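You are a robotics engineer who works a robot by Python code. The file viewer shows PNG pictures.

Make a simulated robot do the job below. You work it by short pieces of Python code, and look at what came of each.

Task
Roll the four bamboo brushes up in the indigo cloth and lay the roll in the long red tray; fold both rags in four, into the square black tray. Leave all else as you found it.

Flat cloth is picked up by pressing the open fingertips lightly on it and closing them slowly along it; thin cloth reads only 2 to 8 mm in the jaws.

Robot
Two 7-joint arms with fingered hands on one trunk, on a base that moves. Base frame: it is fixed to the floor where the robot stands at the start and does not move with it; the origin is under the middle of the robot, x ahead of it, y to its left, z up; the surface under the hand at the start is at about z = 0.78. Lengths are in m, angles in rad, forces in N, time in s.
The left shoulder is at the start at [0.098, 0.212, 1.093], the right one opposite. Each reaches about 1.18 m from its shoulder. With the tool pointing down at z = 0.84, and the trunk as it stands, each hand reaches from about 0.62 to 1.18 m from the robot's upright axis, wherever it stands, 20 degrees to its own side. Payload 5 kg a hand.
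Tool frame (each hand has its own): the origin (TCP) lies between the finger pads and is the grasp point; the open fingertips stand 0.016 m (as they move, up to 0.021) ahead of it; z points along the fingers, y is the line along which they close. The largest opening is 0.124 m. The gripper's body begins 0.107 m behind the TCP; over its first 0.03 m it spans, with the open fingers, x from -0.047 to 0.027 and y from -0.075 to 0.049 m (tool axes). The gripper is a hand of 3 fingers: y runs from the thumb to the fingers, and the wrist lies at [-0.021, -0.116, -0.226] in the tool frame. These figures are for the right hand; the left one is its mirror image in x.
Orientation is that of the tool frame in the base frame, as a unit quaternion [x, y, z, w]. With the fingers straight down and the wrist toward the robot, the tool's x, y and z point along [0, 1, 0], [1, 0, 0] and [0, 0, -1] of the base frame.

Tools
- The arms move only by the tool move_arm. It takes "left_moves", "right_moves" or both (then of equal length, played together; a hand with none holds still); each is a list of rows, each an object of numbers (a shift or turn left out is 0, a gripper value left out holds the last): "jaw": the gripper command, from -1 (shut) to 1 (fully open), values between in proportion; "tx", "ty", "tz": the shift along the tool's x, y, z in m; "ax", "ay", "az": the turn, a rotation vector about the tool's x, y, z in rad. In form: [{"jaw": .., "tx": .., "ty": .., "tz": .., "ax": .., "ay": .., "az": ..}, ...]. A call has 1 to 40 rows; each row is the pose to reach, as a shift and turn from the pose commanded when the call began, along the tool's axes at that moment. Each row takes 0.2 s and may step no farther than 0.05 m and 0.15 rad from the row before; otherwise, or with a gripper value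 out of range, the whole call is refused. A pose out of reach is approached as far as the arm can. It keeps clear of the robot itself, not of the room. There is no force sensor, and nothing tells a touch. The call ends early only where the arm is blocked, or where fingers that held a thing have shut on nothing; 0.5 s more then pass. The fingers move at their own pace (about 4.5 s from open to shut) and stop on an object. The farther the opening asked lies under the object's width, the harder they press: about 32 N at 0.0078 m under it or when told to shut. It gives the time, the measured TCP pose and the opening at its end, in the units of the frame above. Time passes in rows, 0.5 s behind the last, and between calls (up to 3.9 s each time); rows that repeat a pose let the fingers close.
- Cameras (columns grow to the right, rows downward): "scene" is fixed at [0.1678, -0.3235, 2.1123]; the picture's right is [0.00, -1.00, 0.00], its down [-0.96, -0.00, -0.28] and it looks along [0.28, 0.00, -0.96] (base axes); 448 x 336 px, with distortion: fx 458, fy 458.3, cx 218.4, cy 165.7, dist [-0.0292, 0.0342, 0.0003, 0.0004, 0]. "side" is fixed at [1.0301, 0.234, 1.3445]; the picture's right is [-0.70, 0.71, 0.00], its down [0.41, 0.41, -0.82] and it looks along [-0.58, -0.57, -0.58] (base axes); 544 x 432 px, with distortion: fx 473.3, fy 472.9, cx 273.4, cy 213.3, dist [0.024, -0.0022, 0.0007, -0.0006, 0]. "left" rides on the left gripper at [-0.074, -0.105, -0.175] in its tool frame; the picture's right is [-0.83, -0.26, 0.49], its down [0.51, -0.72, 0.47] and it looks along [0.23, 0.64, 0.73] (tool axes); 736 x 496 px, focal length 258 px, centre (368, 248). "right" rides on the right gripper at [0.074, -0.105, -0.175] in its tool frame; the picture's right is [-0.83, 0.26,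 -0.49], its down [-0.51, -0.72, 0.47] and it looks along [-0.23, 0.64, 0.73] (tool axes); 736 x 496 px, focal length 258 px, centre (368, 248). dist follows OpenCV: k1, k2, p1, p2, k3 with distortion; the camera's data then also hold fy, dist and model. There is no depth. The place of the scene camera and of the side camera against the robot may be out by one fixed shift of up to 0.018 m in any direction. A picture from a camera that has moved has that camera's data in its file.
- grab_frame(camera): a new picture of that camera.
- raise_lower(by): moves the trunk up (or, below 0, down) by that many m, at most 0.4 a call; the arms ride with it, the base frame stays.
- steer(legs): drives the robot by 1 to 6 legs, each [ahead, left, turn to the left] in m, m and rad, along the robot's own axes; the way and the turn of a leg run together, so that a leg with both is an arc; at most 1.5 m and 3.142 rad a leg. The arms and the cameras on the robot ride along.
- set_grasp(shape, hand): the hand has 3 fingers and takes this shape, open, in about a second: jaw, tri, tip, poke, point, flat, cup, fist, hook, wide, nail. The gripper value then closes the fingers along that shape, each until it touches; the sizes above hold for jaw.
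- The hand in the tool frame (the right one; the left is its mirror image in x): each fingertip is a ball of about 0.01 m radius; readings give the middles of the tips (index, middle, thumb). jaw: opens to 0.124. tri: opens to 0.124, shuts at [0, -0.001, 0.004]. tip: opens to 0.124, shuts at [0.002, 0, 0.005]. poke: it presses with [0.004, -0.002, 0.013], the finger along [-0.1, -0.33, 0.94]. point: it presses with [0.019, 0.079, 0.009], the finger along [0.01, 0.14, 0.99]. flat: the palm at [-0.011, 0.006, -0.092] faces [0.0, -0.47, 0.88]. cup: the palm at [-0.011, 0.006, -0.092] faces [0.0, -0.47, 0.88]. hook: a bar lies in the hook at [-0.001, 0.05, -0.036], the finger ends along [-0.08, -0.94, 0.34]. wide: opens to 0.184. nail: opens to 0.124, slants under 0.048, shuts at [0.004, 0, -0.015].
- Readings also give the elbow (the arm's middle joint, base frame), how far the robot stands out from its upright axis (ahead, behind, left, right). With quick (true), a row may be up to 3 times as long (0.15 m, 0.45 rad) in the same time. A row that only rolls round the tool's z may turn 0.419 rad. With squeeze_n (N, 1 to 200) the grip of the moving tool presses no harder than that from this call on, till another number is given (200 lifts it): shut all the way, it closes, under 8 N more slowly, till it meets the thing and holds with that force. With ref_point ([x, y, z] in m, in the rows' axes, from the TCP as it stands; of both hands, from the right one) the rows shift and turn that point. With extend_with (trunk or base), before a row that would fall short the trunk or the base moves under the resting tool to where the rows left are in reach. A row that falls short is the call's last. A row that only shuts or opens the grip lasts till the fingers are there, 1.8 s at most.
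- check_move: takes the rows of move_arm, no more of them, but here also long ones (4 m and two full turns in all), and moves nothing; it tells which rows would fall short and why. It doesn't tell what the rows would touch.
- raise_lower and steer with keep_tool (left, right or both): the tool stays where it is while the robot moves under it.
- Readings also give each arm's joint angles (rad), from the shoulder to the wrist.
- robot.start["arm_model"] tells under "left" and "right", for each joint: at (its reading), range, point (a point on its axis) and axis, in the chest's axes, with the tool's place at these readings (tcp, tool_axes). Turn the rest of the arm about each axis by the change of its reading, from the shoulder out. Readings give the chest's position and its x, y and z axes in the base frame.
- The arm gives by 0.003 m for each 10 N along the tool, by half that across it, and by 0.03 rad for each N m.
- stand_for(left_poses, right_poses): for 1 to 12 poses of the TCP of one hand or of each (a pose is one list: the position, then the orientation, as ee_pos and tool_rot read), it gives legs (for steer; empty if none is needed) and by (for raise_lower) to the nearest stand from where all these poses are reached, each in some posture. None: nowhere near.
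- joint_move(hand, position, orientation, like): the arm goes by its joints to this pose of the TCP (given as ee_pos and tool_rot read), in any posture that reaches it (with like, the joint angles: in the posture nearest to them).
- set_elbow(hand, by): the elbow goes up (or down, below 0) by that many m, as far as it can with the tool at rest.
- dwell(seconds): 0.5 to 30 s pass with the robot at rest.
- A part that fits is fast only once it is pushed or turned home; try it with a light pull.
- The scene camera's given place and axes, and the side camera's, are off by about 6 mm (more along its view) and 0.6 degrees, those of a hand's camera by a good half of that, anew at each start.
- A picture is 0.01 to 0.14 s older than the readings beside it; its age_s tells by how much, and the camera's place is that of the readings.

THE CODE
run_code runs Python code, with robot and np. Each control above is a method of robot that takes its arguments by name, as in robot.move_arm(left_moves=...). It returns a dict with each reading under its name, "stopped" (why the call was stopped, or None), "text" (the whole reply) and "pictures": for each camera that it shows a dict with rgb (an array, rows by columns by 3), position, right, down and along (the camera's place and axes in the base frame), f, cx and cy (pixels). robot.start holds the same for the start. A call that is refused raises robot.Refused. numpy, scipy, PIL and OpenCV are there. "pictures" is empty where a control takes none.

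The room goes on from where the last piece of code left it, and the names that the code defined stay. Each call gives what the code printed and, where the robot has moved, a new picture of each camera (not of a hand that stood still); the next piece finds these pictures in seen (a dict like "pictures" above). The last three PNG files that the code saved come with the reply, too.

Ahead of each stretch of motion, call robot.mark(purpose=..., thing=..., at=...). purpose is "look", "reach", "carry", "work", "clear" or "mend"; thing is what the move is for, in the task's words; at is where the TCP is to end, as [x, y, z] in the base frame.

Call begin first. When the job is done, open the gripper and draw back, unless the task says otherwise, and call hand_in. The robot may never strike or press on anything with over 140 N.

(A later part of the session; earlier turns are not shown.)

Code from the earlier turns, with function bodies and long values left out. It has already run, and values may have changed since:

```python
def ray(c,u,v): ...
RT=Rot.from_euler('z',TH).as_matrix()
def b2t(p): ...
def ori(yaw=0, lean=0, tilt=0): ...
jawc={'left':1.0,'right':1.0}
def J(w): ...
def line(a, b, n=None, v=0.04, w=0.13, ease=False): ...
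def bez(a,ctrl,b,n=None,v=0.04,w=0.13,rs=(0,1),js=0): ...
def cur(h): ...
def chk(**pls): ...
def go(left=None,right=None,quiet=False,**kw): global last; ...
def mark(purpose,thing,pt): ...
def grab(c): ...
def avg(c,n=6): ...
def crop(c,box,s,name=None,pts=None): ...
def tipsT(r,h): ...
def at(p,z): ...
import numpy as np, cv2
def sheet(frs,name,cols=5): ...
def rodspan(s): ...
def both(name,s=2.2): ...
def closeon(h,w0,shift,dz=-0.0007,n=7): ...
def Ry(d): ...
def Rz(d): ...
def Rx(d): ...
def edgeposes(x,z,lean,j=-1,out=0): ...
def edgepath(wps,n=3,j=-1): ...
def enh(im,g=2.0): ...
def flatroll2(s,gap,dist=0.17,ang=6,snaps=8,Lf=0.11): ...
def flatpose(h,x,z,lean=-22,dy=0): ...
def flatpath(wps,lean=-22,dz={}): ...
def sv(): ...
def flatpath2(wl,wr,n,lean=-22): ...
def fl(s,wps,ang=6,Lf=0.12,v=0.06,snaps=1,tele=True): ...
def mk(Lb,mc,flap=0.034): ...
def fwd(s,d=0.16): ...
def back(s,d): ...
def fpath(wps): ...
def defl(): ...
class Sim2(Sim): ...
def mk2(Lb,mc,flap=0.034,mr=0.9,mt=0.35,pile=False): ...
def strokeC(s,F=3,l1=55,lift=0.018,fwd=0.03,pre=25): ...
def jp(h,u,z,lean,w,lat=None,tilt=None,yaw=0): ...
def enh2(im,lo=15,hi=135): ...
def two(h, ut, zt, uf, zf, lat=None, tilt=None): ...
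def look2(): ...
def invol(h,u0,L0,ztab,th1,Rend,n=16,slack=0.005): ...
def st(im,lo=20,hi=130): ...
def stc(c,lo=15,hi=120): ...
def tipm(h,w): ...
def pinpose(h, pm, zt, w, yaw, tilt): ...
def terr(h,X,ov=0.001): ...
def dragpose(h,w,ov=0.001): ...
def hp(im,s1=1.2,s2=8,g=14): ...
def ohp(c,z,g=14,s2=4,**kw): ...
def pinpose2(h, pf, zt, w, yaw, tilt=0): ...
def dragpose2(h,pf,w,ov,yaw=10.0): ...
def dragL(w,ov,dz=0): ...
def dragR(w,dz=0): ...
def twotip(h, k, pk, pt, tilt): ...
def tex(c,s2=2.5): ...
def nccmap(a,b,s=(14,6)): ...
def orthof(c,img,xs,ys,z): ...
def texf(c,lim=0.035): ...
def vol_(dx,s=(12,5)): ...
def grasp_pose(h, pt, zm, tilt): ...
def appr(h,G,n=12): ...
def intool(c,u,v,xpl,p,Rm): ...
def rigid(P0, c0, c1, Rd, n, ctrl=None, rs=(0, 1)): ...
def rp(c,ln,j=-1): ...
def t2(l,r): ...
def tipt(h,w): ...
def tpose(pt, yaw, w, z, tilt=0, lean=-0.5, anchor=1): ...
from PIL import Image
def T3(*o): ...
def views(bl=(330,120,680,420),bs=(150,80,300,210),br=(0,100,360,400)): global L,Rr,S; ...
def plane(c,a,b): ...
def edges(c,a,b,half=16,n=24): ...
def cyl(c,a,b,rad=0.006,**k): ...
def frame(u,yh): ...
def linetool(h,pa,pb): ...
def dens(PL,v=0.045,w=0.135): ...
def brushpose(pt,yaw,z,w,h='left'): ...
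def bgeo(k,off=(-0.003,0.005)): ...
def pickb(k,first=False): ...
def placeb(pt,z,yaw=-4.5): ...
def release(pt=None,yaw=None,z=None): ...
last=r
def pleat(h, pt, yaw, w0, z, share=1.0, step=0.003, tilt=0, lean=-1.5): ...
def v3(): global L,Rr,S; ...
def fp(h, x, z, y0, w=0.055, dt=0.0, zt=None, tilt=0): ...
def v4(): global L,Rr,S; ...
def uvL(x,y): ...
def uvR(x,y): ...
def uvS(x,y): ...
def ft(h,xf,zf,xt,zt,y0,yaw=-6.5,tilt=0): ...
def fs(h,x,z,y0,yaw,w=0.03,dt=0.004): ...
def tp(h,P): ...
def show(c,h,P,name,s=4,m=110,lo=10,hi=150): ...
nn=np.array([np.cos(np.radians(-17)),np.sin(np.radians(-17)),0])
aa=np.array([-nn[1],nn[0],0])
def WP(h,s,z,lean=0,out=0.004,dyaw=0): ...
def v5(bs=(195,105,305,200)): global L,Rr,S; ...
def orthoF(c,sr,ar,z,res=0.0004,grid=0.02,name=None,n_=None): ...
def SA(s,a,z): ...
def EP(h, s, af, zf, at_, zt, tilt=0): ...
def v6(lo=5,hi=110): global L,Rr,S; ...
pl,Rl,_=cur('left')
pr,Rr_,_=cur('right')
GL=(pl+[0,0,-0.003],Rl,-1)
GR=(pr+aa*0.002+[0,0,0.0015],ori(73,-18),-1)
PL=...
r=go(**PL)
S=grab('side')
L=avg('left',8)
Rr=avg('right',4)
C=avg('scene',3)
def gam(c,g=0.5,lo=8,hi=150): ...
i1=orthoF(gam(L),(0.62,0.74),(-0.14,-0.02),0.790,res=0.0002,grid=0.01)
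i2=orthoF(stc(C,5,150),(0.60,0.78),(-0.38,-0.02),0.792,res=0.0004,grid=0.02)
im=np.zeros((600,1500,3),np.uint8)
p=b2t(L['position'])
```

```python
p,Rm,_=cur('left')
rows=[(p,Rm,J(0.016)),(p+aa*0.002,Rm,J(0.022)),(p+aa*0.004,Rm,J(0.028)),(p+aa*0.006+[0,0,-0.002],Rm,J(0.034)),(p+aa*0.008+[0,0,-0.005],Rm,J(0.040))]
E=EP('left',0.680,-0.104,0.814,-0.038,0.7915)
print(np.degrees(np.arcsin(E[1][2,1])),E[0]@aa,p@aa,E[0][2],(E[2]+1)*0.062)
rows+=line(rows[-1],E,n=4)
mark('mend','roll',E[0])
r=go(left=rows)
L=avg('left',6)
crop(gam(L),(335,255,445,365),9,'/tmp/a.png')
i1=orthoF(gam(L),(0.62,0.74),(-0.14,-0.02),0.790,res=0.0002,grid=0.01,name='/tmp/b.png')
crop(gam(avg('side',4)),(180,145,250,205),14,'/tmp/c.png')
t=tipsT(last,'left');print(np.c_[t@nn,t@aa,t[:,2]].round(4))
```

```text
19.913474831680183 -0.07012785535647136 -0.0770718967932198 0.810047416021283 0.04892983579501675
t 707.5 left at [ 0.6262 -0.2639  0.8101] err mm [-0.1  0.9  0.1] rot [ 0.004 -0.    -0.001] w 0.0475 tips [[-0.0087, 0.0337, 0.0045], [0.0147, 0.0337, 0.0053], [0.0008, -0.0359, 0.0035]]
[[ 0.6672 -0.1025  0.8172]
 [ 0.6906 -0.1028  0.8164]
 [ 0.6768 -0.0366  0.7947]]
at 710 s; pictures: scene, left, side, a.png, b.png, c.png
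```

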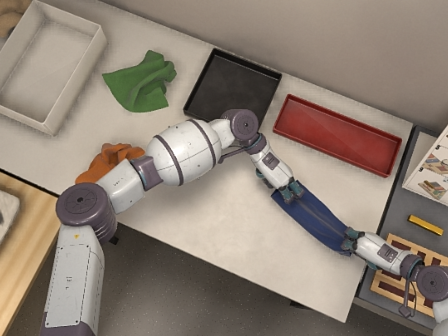

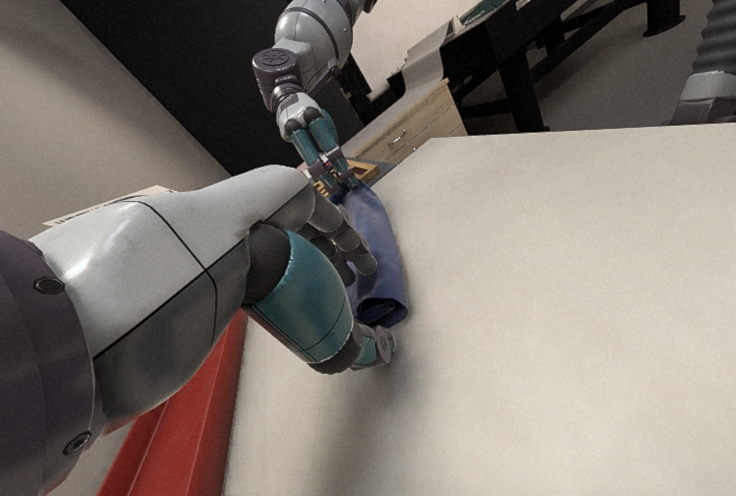

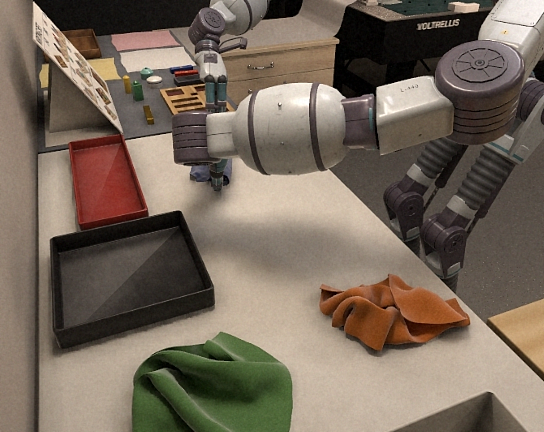

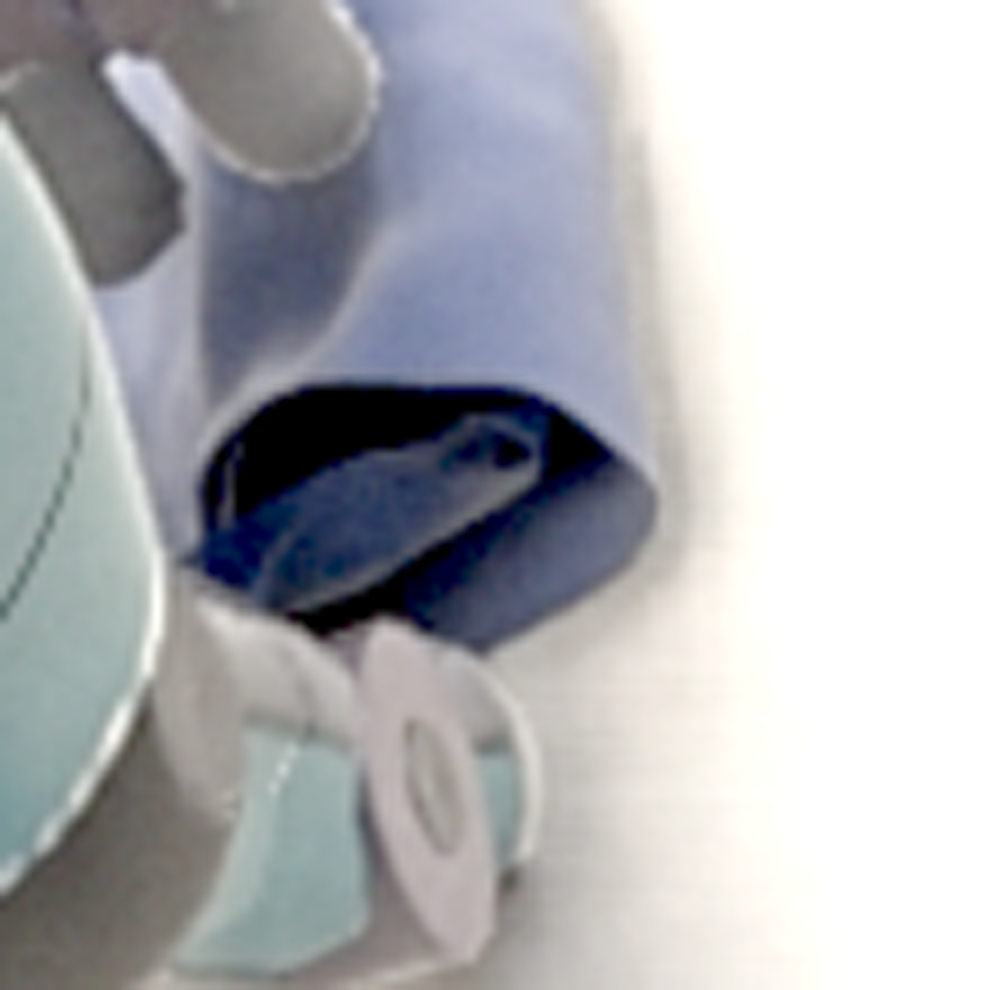

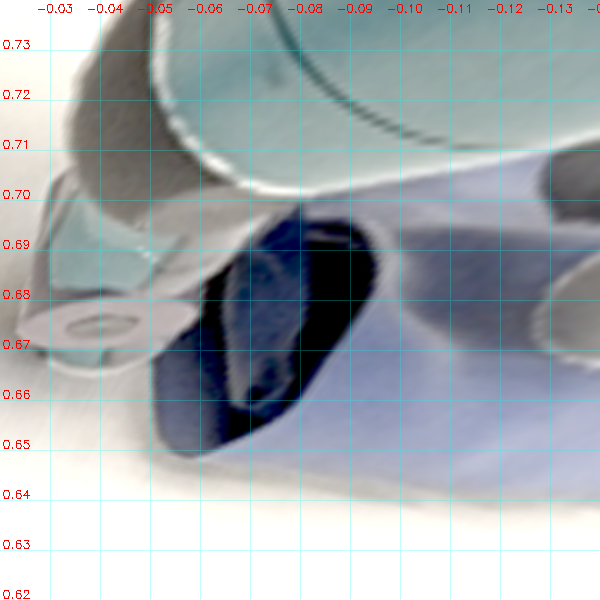

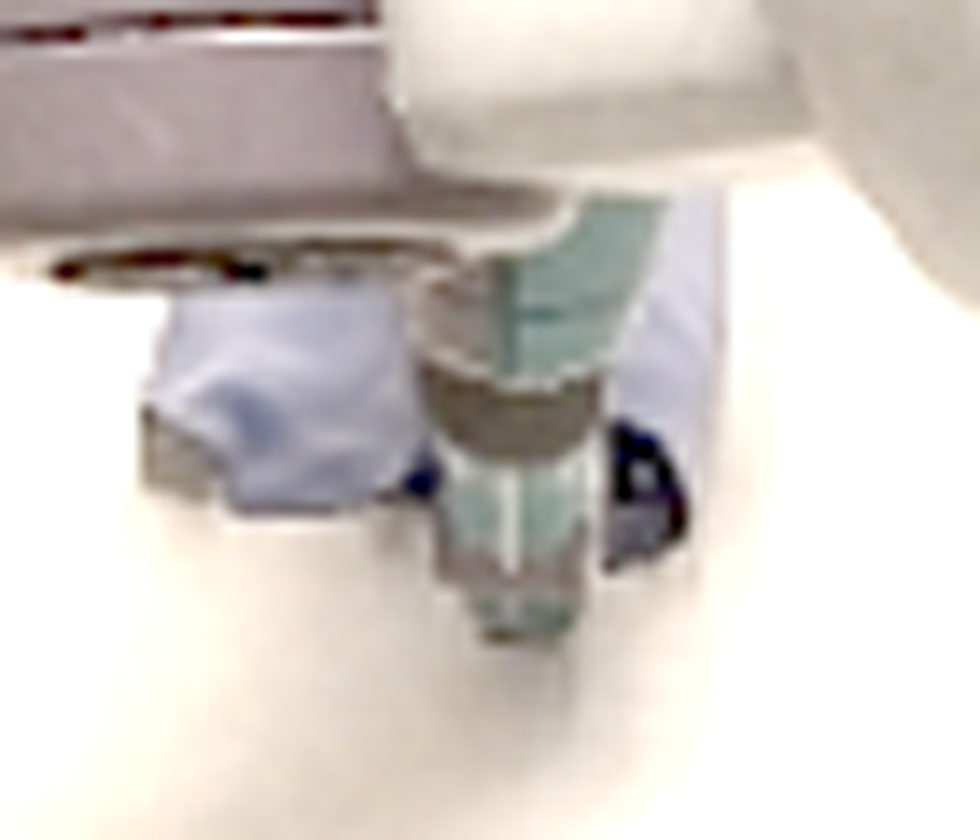

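```python
def EP2(h,s,at_,zt,w,ln):
    # thumb centre at (s,at_,zt) in that hand's own frame
    Rm=ori(-107 if h=='left' else 73,ln);return (SA(s,at_,zt)-Rm@tipm(h,w)[2],Rm,J(w))
w0=(jawc['left']+1)*0.062
rows=[EP2('left',0.676,a_,0.7937,w0,ln) for a_,ln in[(-0.042,-22),(-0.047,-24),(-0.052,-25),(-0.057,-25),(-0.062,-25),(-0.066,-25),(-0.069,-25)]]
rows=[(p,Rm,jawc['left']) for p,Rm,_ in rows]
r=go(left=rows)
L=avg('left',4)
crop(gam(L),(335,255,445,365),9,'/tmp/a.png')
crop(gam(avg('side',4)),(180,145,250,205),14,'/tmp/c.png')
t=tipsT(last,'left');print(np.c_[t@nn,t@aa,t[:,2]].round(4))
```

```text
t 715.9 left at [ 0.6179 -0.2915  0.8133] err mm [0.6 1.4 1.3] rot [ 0.008 -0.004 -0.001] w 0.0491 tips [[-0.0087, 0.0337, 0.0045], [0.0147, 0.0337, 0.0053], [-0.0005, -0.0362, 0.0042]]
[[ 0.6674 -0.1306  0.8232]
 [ 0.6908 -0.131   0.8225]
 [ 0.6757 -0.0669  0.7945]]
at 718 s; pictures: scene, left, side, a.png, c.png
```

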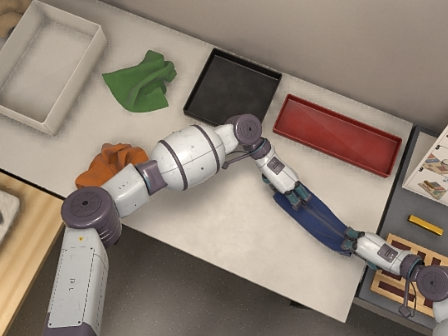

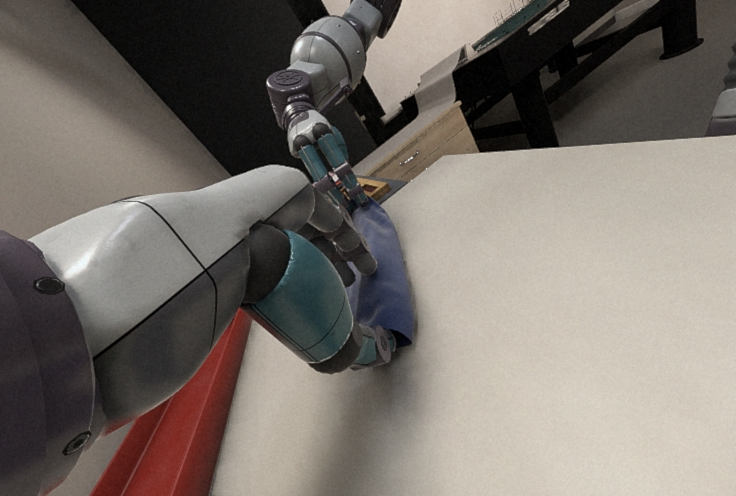

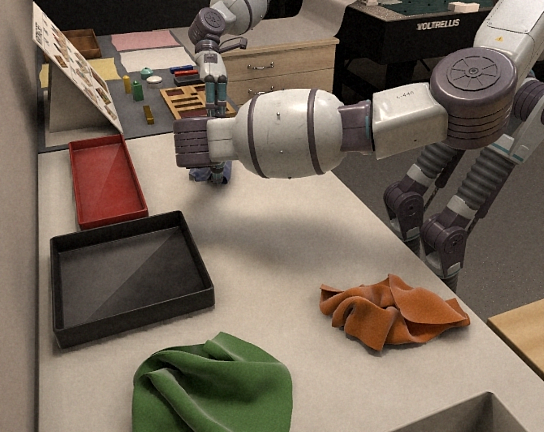

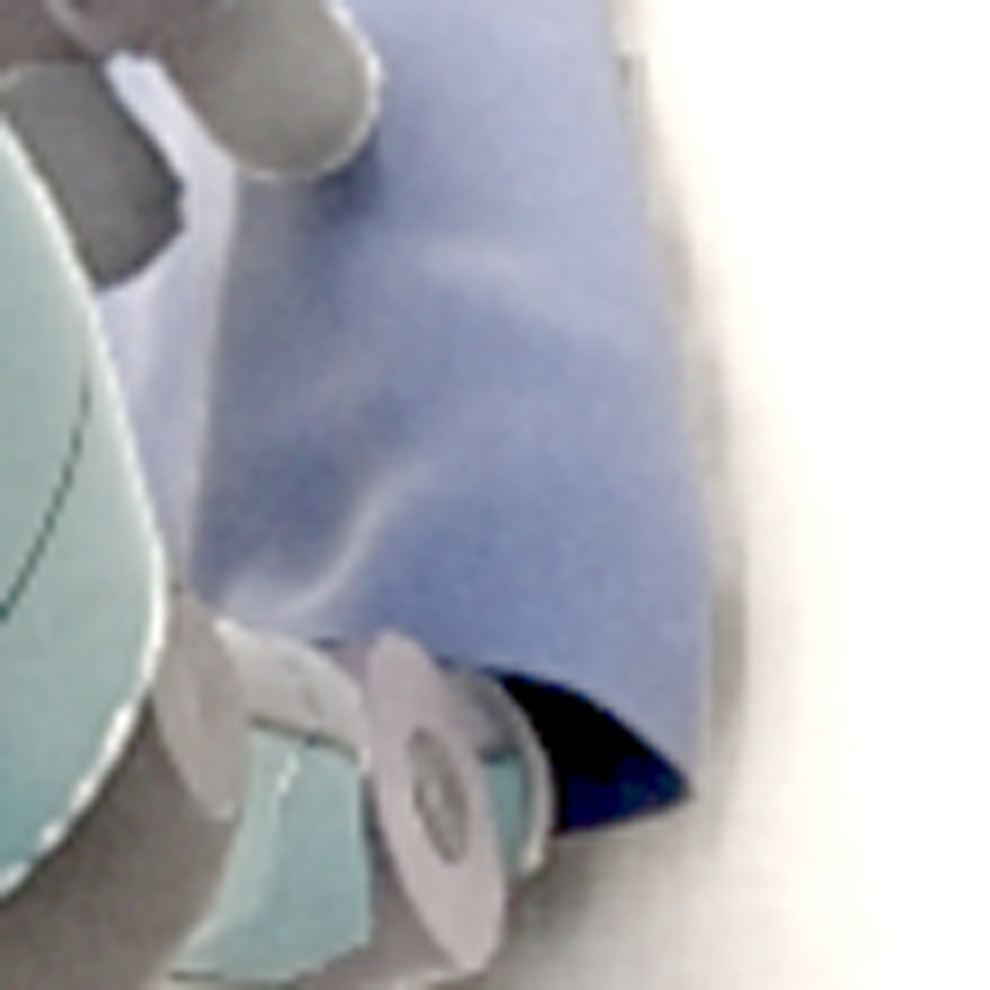

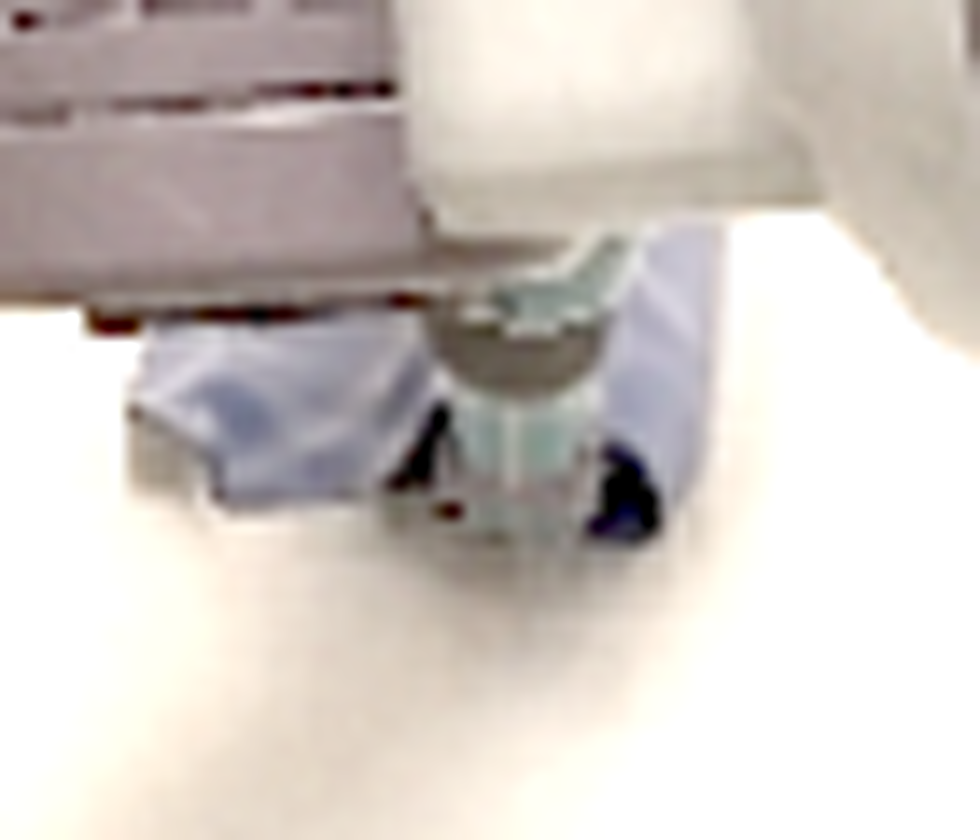

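```python
rows=[]
for i in range(1,13):
    f=i/12;w=w0*(1-f)
    P=EP2('left',0.676,-0.068-0.002*f,0.7942+0.002*f*f,w,-25+3*np.sin(np.pi*f))
    rows.append((P[0],P[1],P[2] if i<12 else -1))
rows+=[rows[-1]]*2
r=go(left=rows,squeeze_n=25)
t=tipsT(last,'left');print(np.c_[t@nn,t@aa,t[:,2]].round(4))
p,Rm,_=cur('left')
tgt=(at(p,0.831)+aa*0.001,ori(-107,-20),-1)
mark('carry','roll',tgt[0])
r=go(left=line(cur('left'),tgt,n=6))
L=avg('left',4)
crop(gam(L),(335,255,445,365),9,'/tmp/a.png')
crop(gam(avg('side',3)),(180,145,250,205),14,'/tmp/c.png')
t=tipsT(last,'left');print(np.c_[t@nn,t@aa,t[:,2]].round(4))
```

```text
t 725.4 left at [ 0.6231 -0.2722  0.8046] err mm [-0.4  0.3  0.1] rot [ 0.002  0.001 -0.002] w 0.0059 tips [[-0.0087, 0.0124, 0.0044], [0.0146, 0.008, 0.0017], [-0.0015, -0.0028, 0.0014]]
[[ 0.6668 -0.0912  0.8059]
 [ 0.6901 -0.0861  0.8064]
 [ 0.674  -0.0762  0.8022]]
t 727.1 left at [ 0.6239 -0.2715  0.8311] err mm [0.1 0.  0.1] rot [-0.004 -0.002 -0.003] w 0.0042 tips [[-0.0087, 0.0124, 0.0044], [0.0146, 0.008, 0.0017], [-0.0015, -0.0028, 0.0014]]
[[ 0.6673 -0.0904  0.8312]
 [ 0.6906 -0.0854  0.8323]
 [ 0.6746 -0.0751  0.8288]]
at 727 s; pictures: scene, left, side, a.png, c.png
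```

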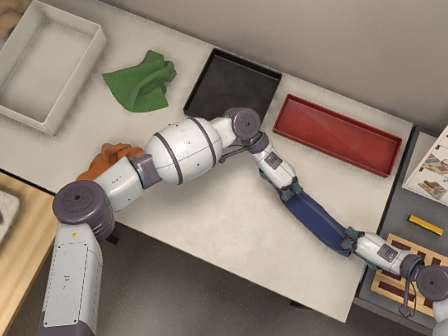

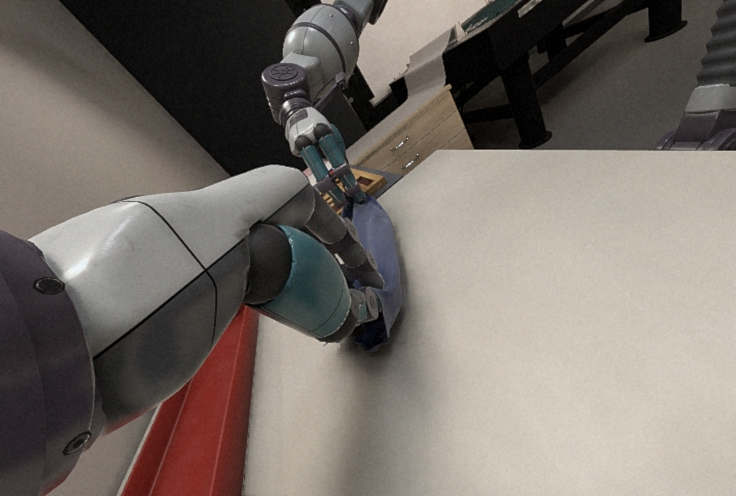

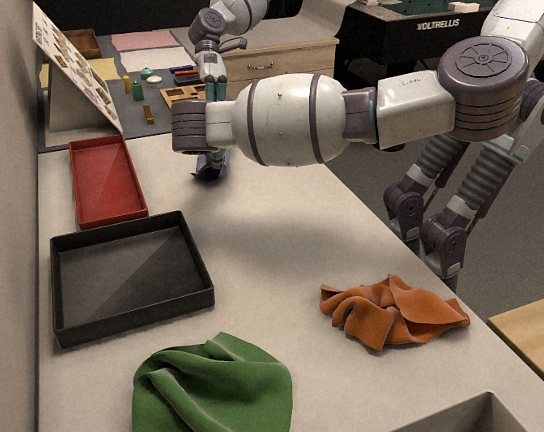

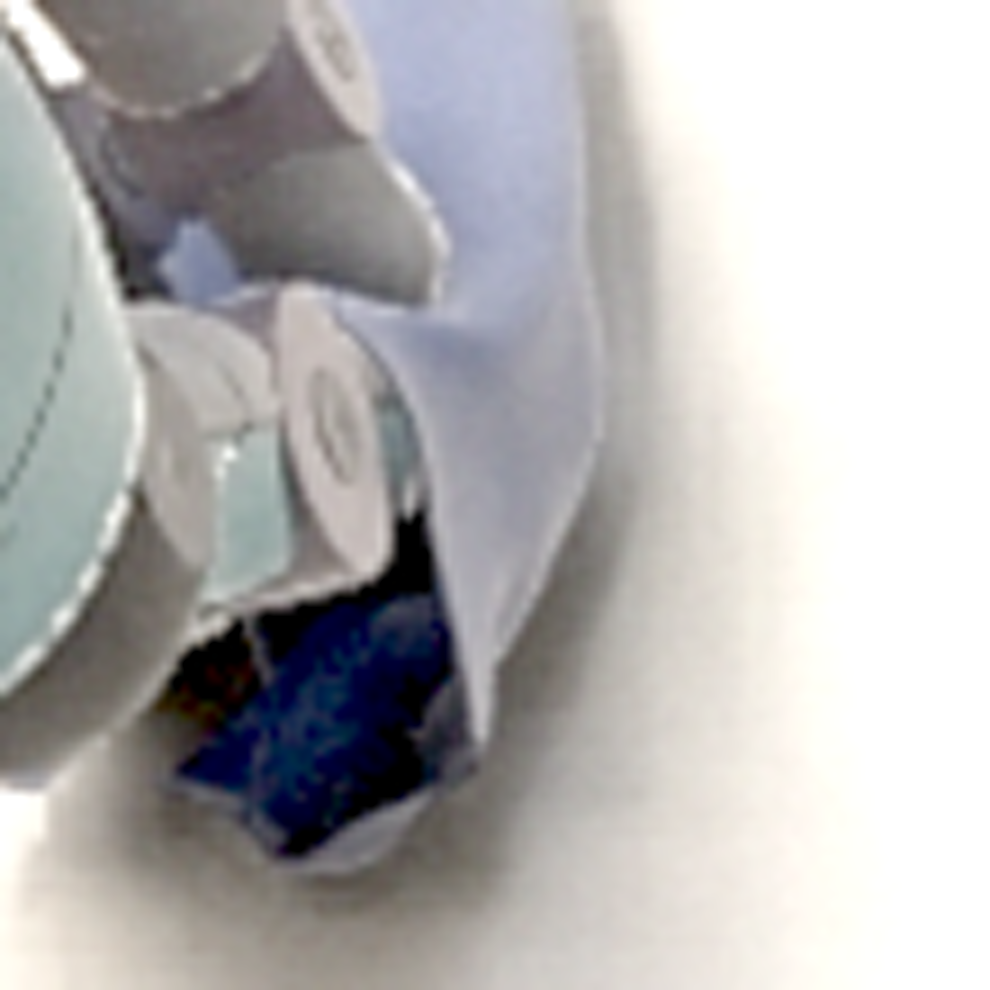

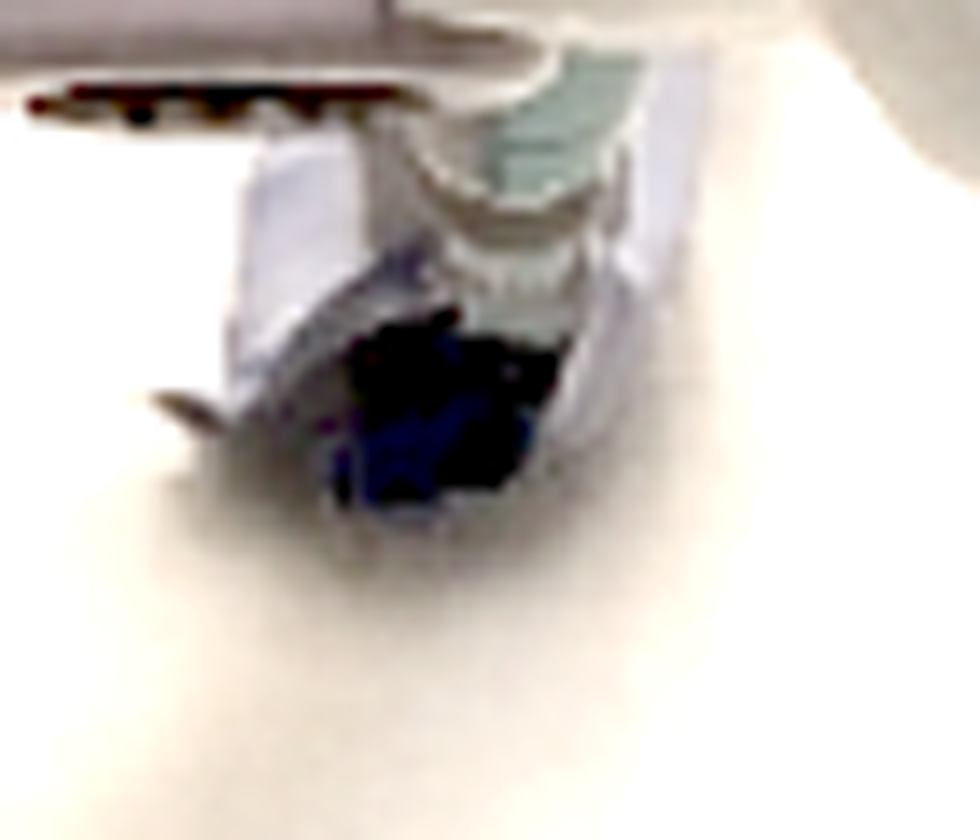

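```python
p,Rm,_=cur('left')
rows=[(p+[0,0,-0.007],Rm,-1),(p+[0,0,-0.013]-nn*0.001,Rm,-1),(p+[0,0,-0.016]-nn*0.002,Rm,-1),(p+[0,0,-0.016]-nn*0.002,Rm,J(0.016)),(p+[0,0,-0.016]+aa*0.004,Rm,J(0.022)),(p+[0,0,-0.013]+aa*0.009,Rm,J(0.028)),(p+[0,0,-0.004]+aa*0.012,Rm,J(0.034))]
mark('mend','roll',rows[-1][0])
wC=0.072
HC=(SA(0.668,-0.158,0.850),ori(-20,-1),J(wC))
rows2=bez(rows[-1],[rows[-1][0]+[0,0,0.05],HC[0]+[0,0,0.03]],HC,n=15,rs=(0.1,1.0))
pr,Rr_,_=cur('right');UR=(pr+[0,0,0.042]+aa*0.004,Rr_,-1)
PL={'left':rows+rows2,'right':[cur('right')]*(len(rows)+3)+line(cur('right'),UR,n=12,ease=True)}
chk(**PL)
r=go(**PL)
L=avg('left',2);Rr=avg('right',2)
crop(gam(L,0.7),(300,160,620,420),3.5,'/tmp/a.png');crop(gam(Rr,0.7),(270,180,430,380),5,'/tmp/b.png')
crop(gam(avg('side',2),0.7),(170,105,280,210),9,'/tmp/c.png');
```

```text
CHECK every row is in reach
left fingertips at the last pose, as now bent (base frame): [[0.406, -0.57, 0.846], [0.42, -0.55, 0.848], [0.4, -0.553, 0.849]]
right fingertips at the last pose, as now bent (base frame): [[0.306, -0.664, 0.871], [0.321, -0.683, 0.872], [0.302, -0.681, 0.868]]
t 732.8 left at [ 0.5924 -0.3454  0.8497] err mm [-0.2  1.  -0.3] rot [0.001 0.002 0.006] w 0.071 tips [[-0.0085, 0.0461, 0.0053], [0.0146, 0.0464, 0.0054], [0.0005, -0.0475, 0.0039]]
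t 732.8 right at [ 0.5511 -0.4981  0.8718] err mm [ 0.2 -0.2 -0. ] rot [-0.002 -0.002  0.002] w 0.0021 tips [[0.0071, 0.0098, 0.0035], [-0.0165, 0.0058, 0.0031], [-0.0013, -0.006, 0.0015]]
at 735 s; pictures: scene, right, left, side, a.png, b.png, c.png
```

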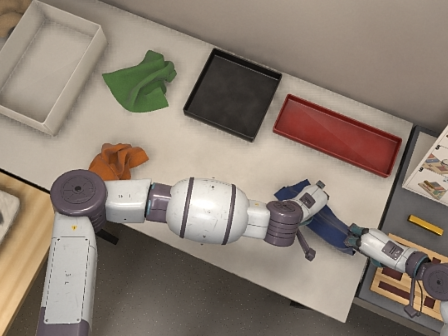

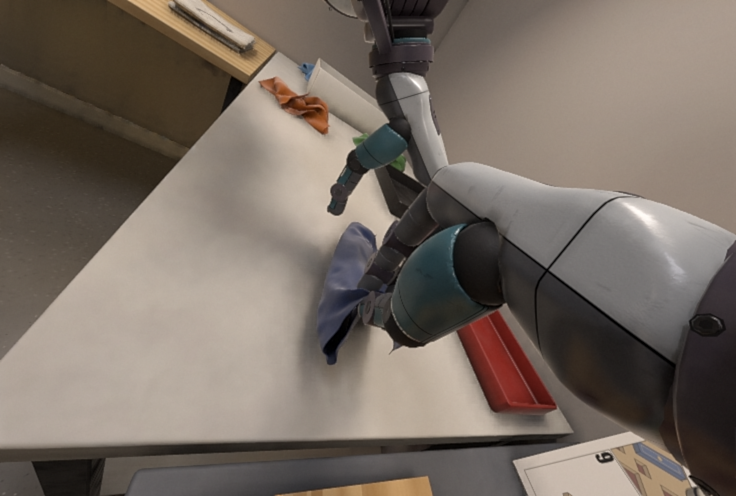

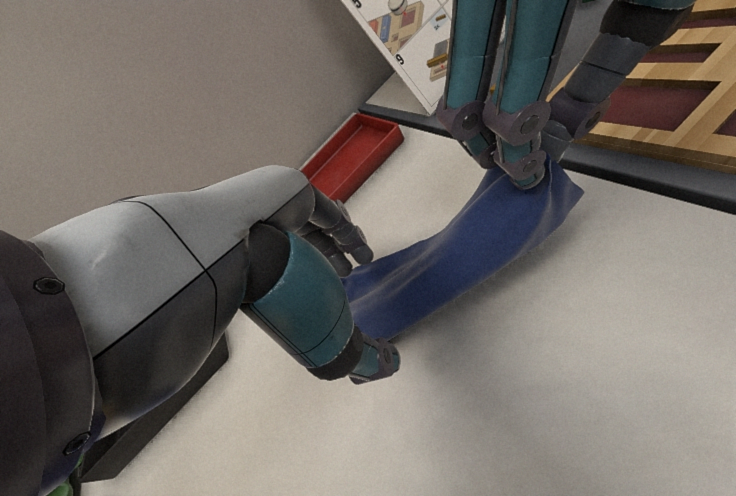

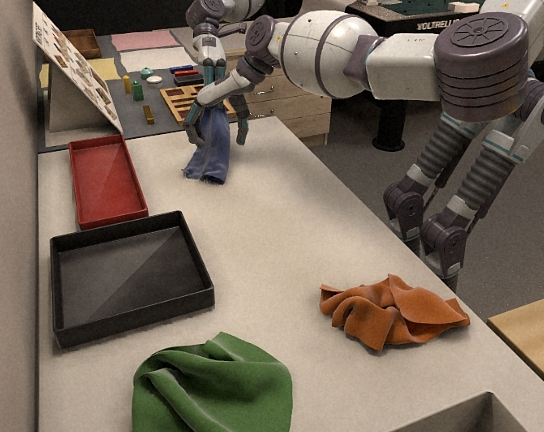

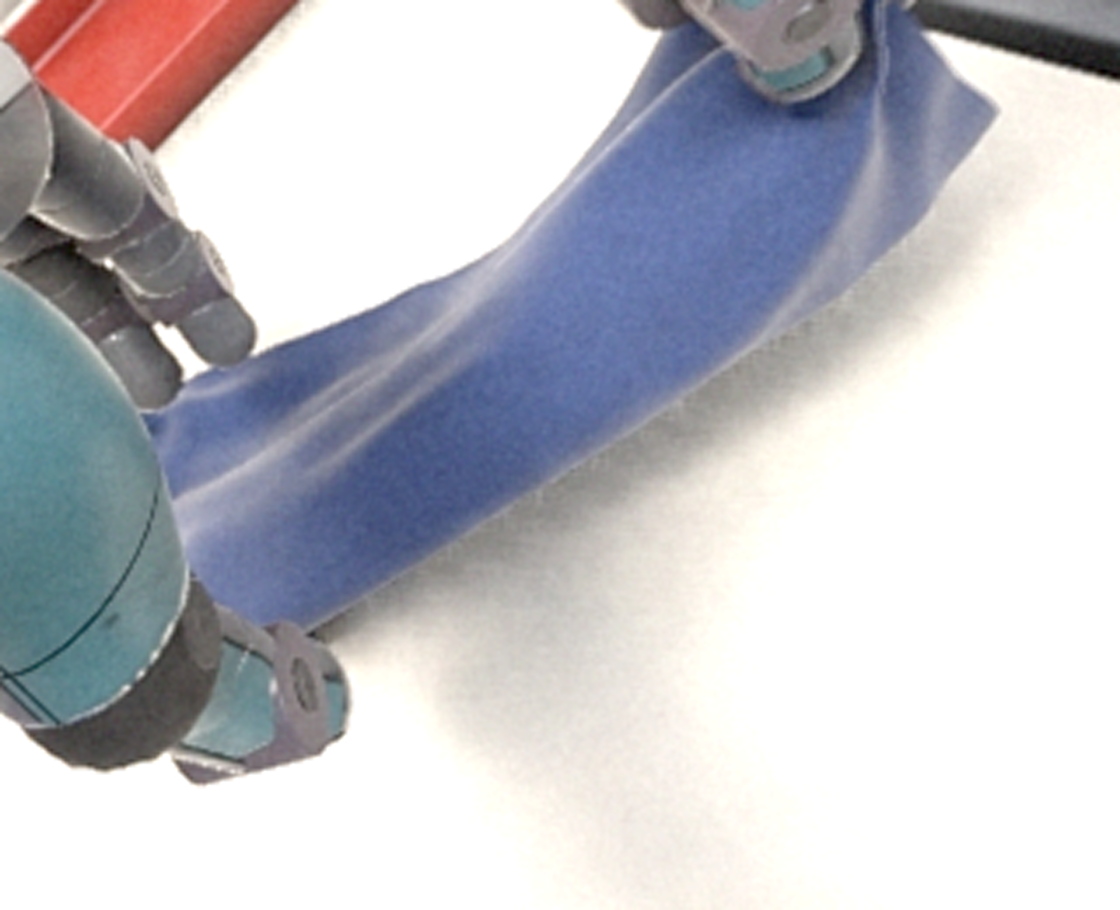

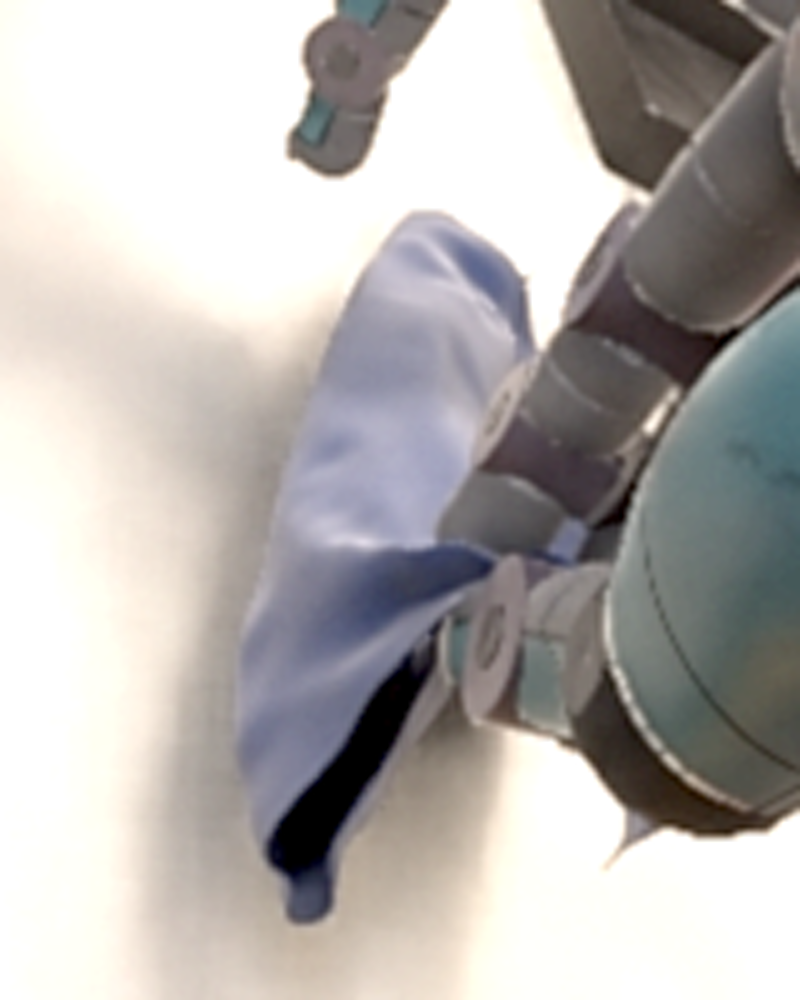

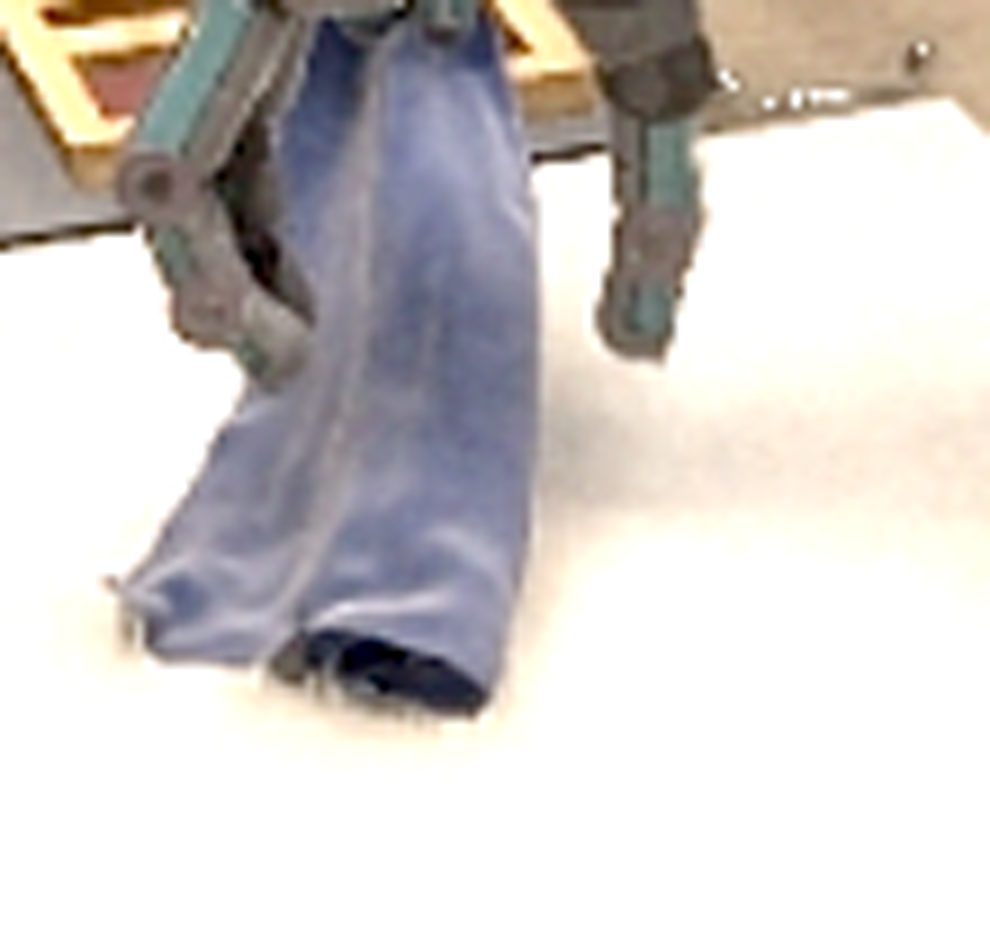

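```python
S=grab('side')
oS,nS=plane(S,(170+523/9,105+600/9),(170+541/9,105+260/9))
for uv in[(310,630),(440,555),(560,480),(680,400),(770,335),(930,205)]:
    o,d=ray(L,300+uv[0]/3.5,160+uv[1]/3.5);o=b2t(o);d=RT.T@d
    t=((oS+nn*(-0.003)-o)@nS)/(d@nS);p=o+t*d;print(uv,round(p@nn,4),round(p@aa,4),p[2].round(4))
p=b2t(L['position']);print(round(p@nn,3),round(p@aa,3),p[2].round(3))
i1=orthoF(gam(L,0.7),(0.60,0.78),(-0.38,-0.02),0.786);i2=orthoF(gam(S,0.7),(0.60,0.78),(-0.38,-0.02),0.785)
Image.fromarray(np.vstack([i1,i2])).save('/tmp/a.png')
```

```text
(310, 630) 0.6483 -0.1497 0.8044
(440, 555) 0.6465 -0.1896 0.8089
(560, 480) 0.6447 -0.2237 0.8165
(680, 400) 0.6427 -0.2541 0.826
(770, 335) 0.6411 -0.2744 0.8349
(930, 205) 0.6382 -0.3041 0.8545
0.556 -0.226 1.022
at 739 s; pictures: a.png
```

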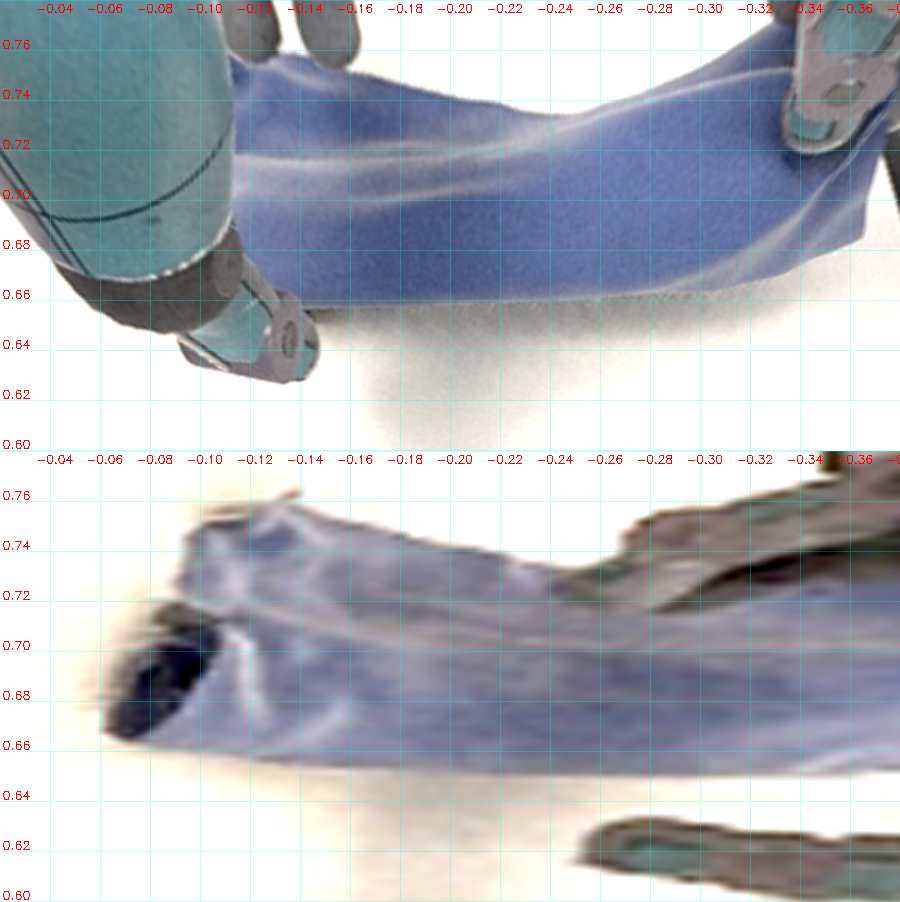

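```python
RC=ori(-19,-1)
DC=(SA(0.677,-0.170,0.8003),RC,J(wC))
rows=line(cur('left'),DC,n=5,ease=True)
for w in np.arange(0.067,0.031,-0.005): rows.append((DC[0],RC,J(w)))
pr,Rr_,_=cur('right')
mark('reach','roll',DC[0])
r=go(left=rows,right=line(cur('right'),(pr+[0,0,0.006]+aa*0.001,Rr_,-1),n=5),squeeze_n=25,quiet=False) if False else None
r=go(right=line(cur('right'),(pr+[0,0,0.006]+aa*0.001,Rr_,-1),n=5),left=rows[:5],quiet=True)
r=go(left=rows[5:],squeeze_n=4)
L=grab('left');Rr=grab('right')
crop(gam(L,0.7),(300,160,620,420),3.5,'/tmp/a.png');crop(gam(Rr,0.7),(270,180,430,380),5,'/tmp/b.png')
crop(gam(grab('side'),0.7),(170,105,280,210),9,'/tmp/c.png');
```

```text
t 744.4 left at [ 0.5971 -0.3601  0.7999] err mm [-0.6  0.4 -0.4] rot [-0.001  0.004  0.001] w 0.04 tips [[-0.0075, 0.0267, 0.004], [0.0152, 0.0291, 0.0048], [0.0, -0.0275, 0.0024]]
at 746 s; pictures: scene, right, left, side, a.png, b.png, c.png
```

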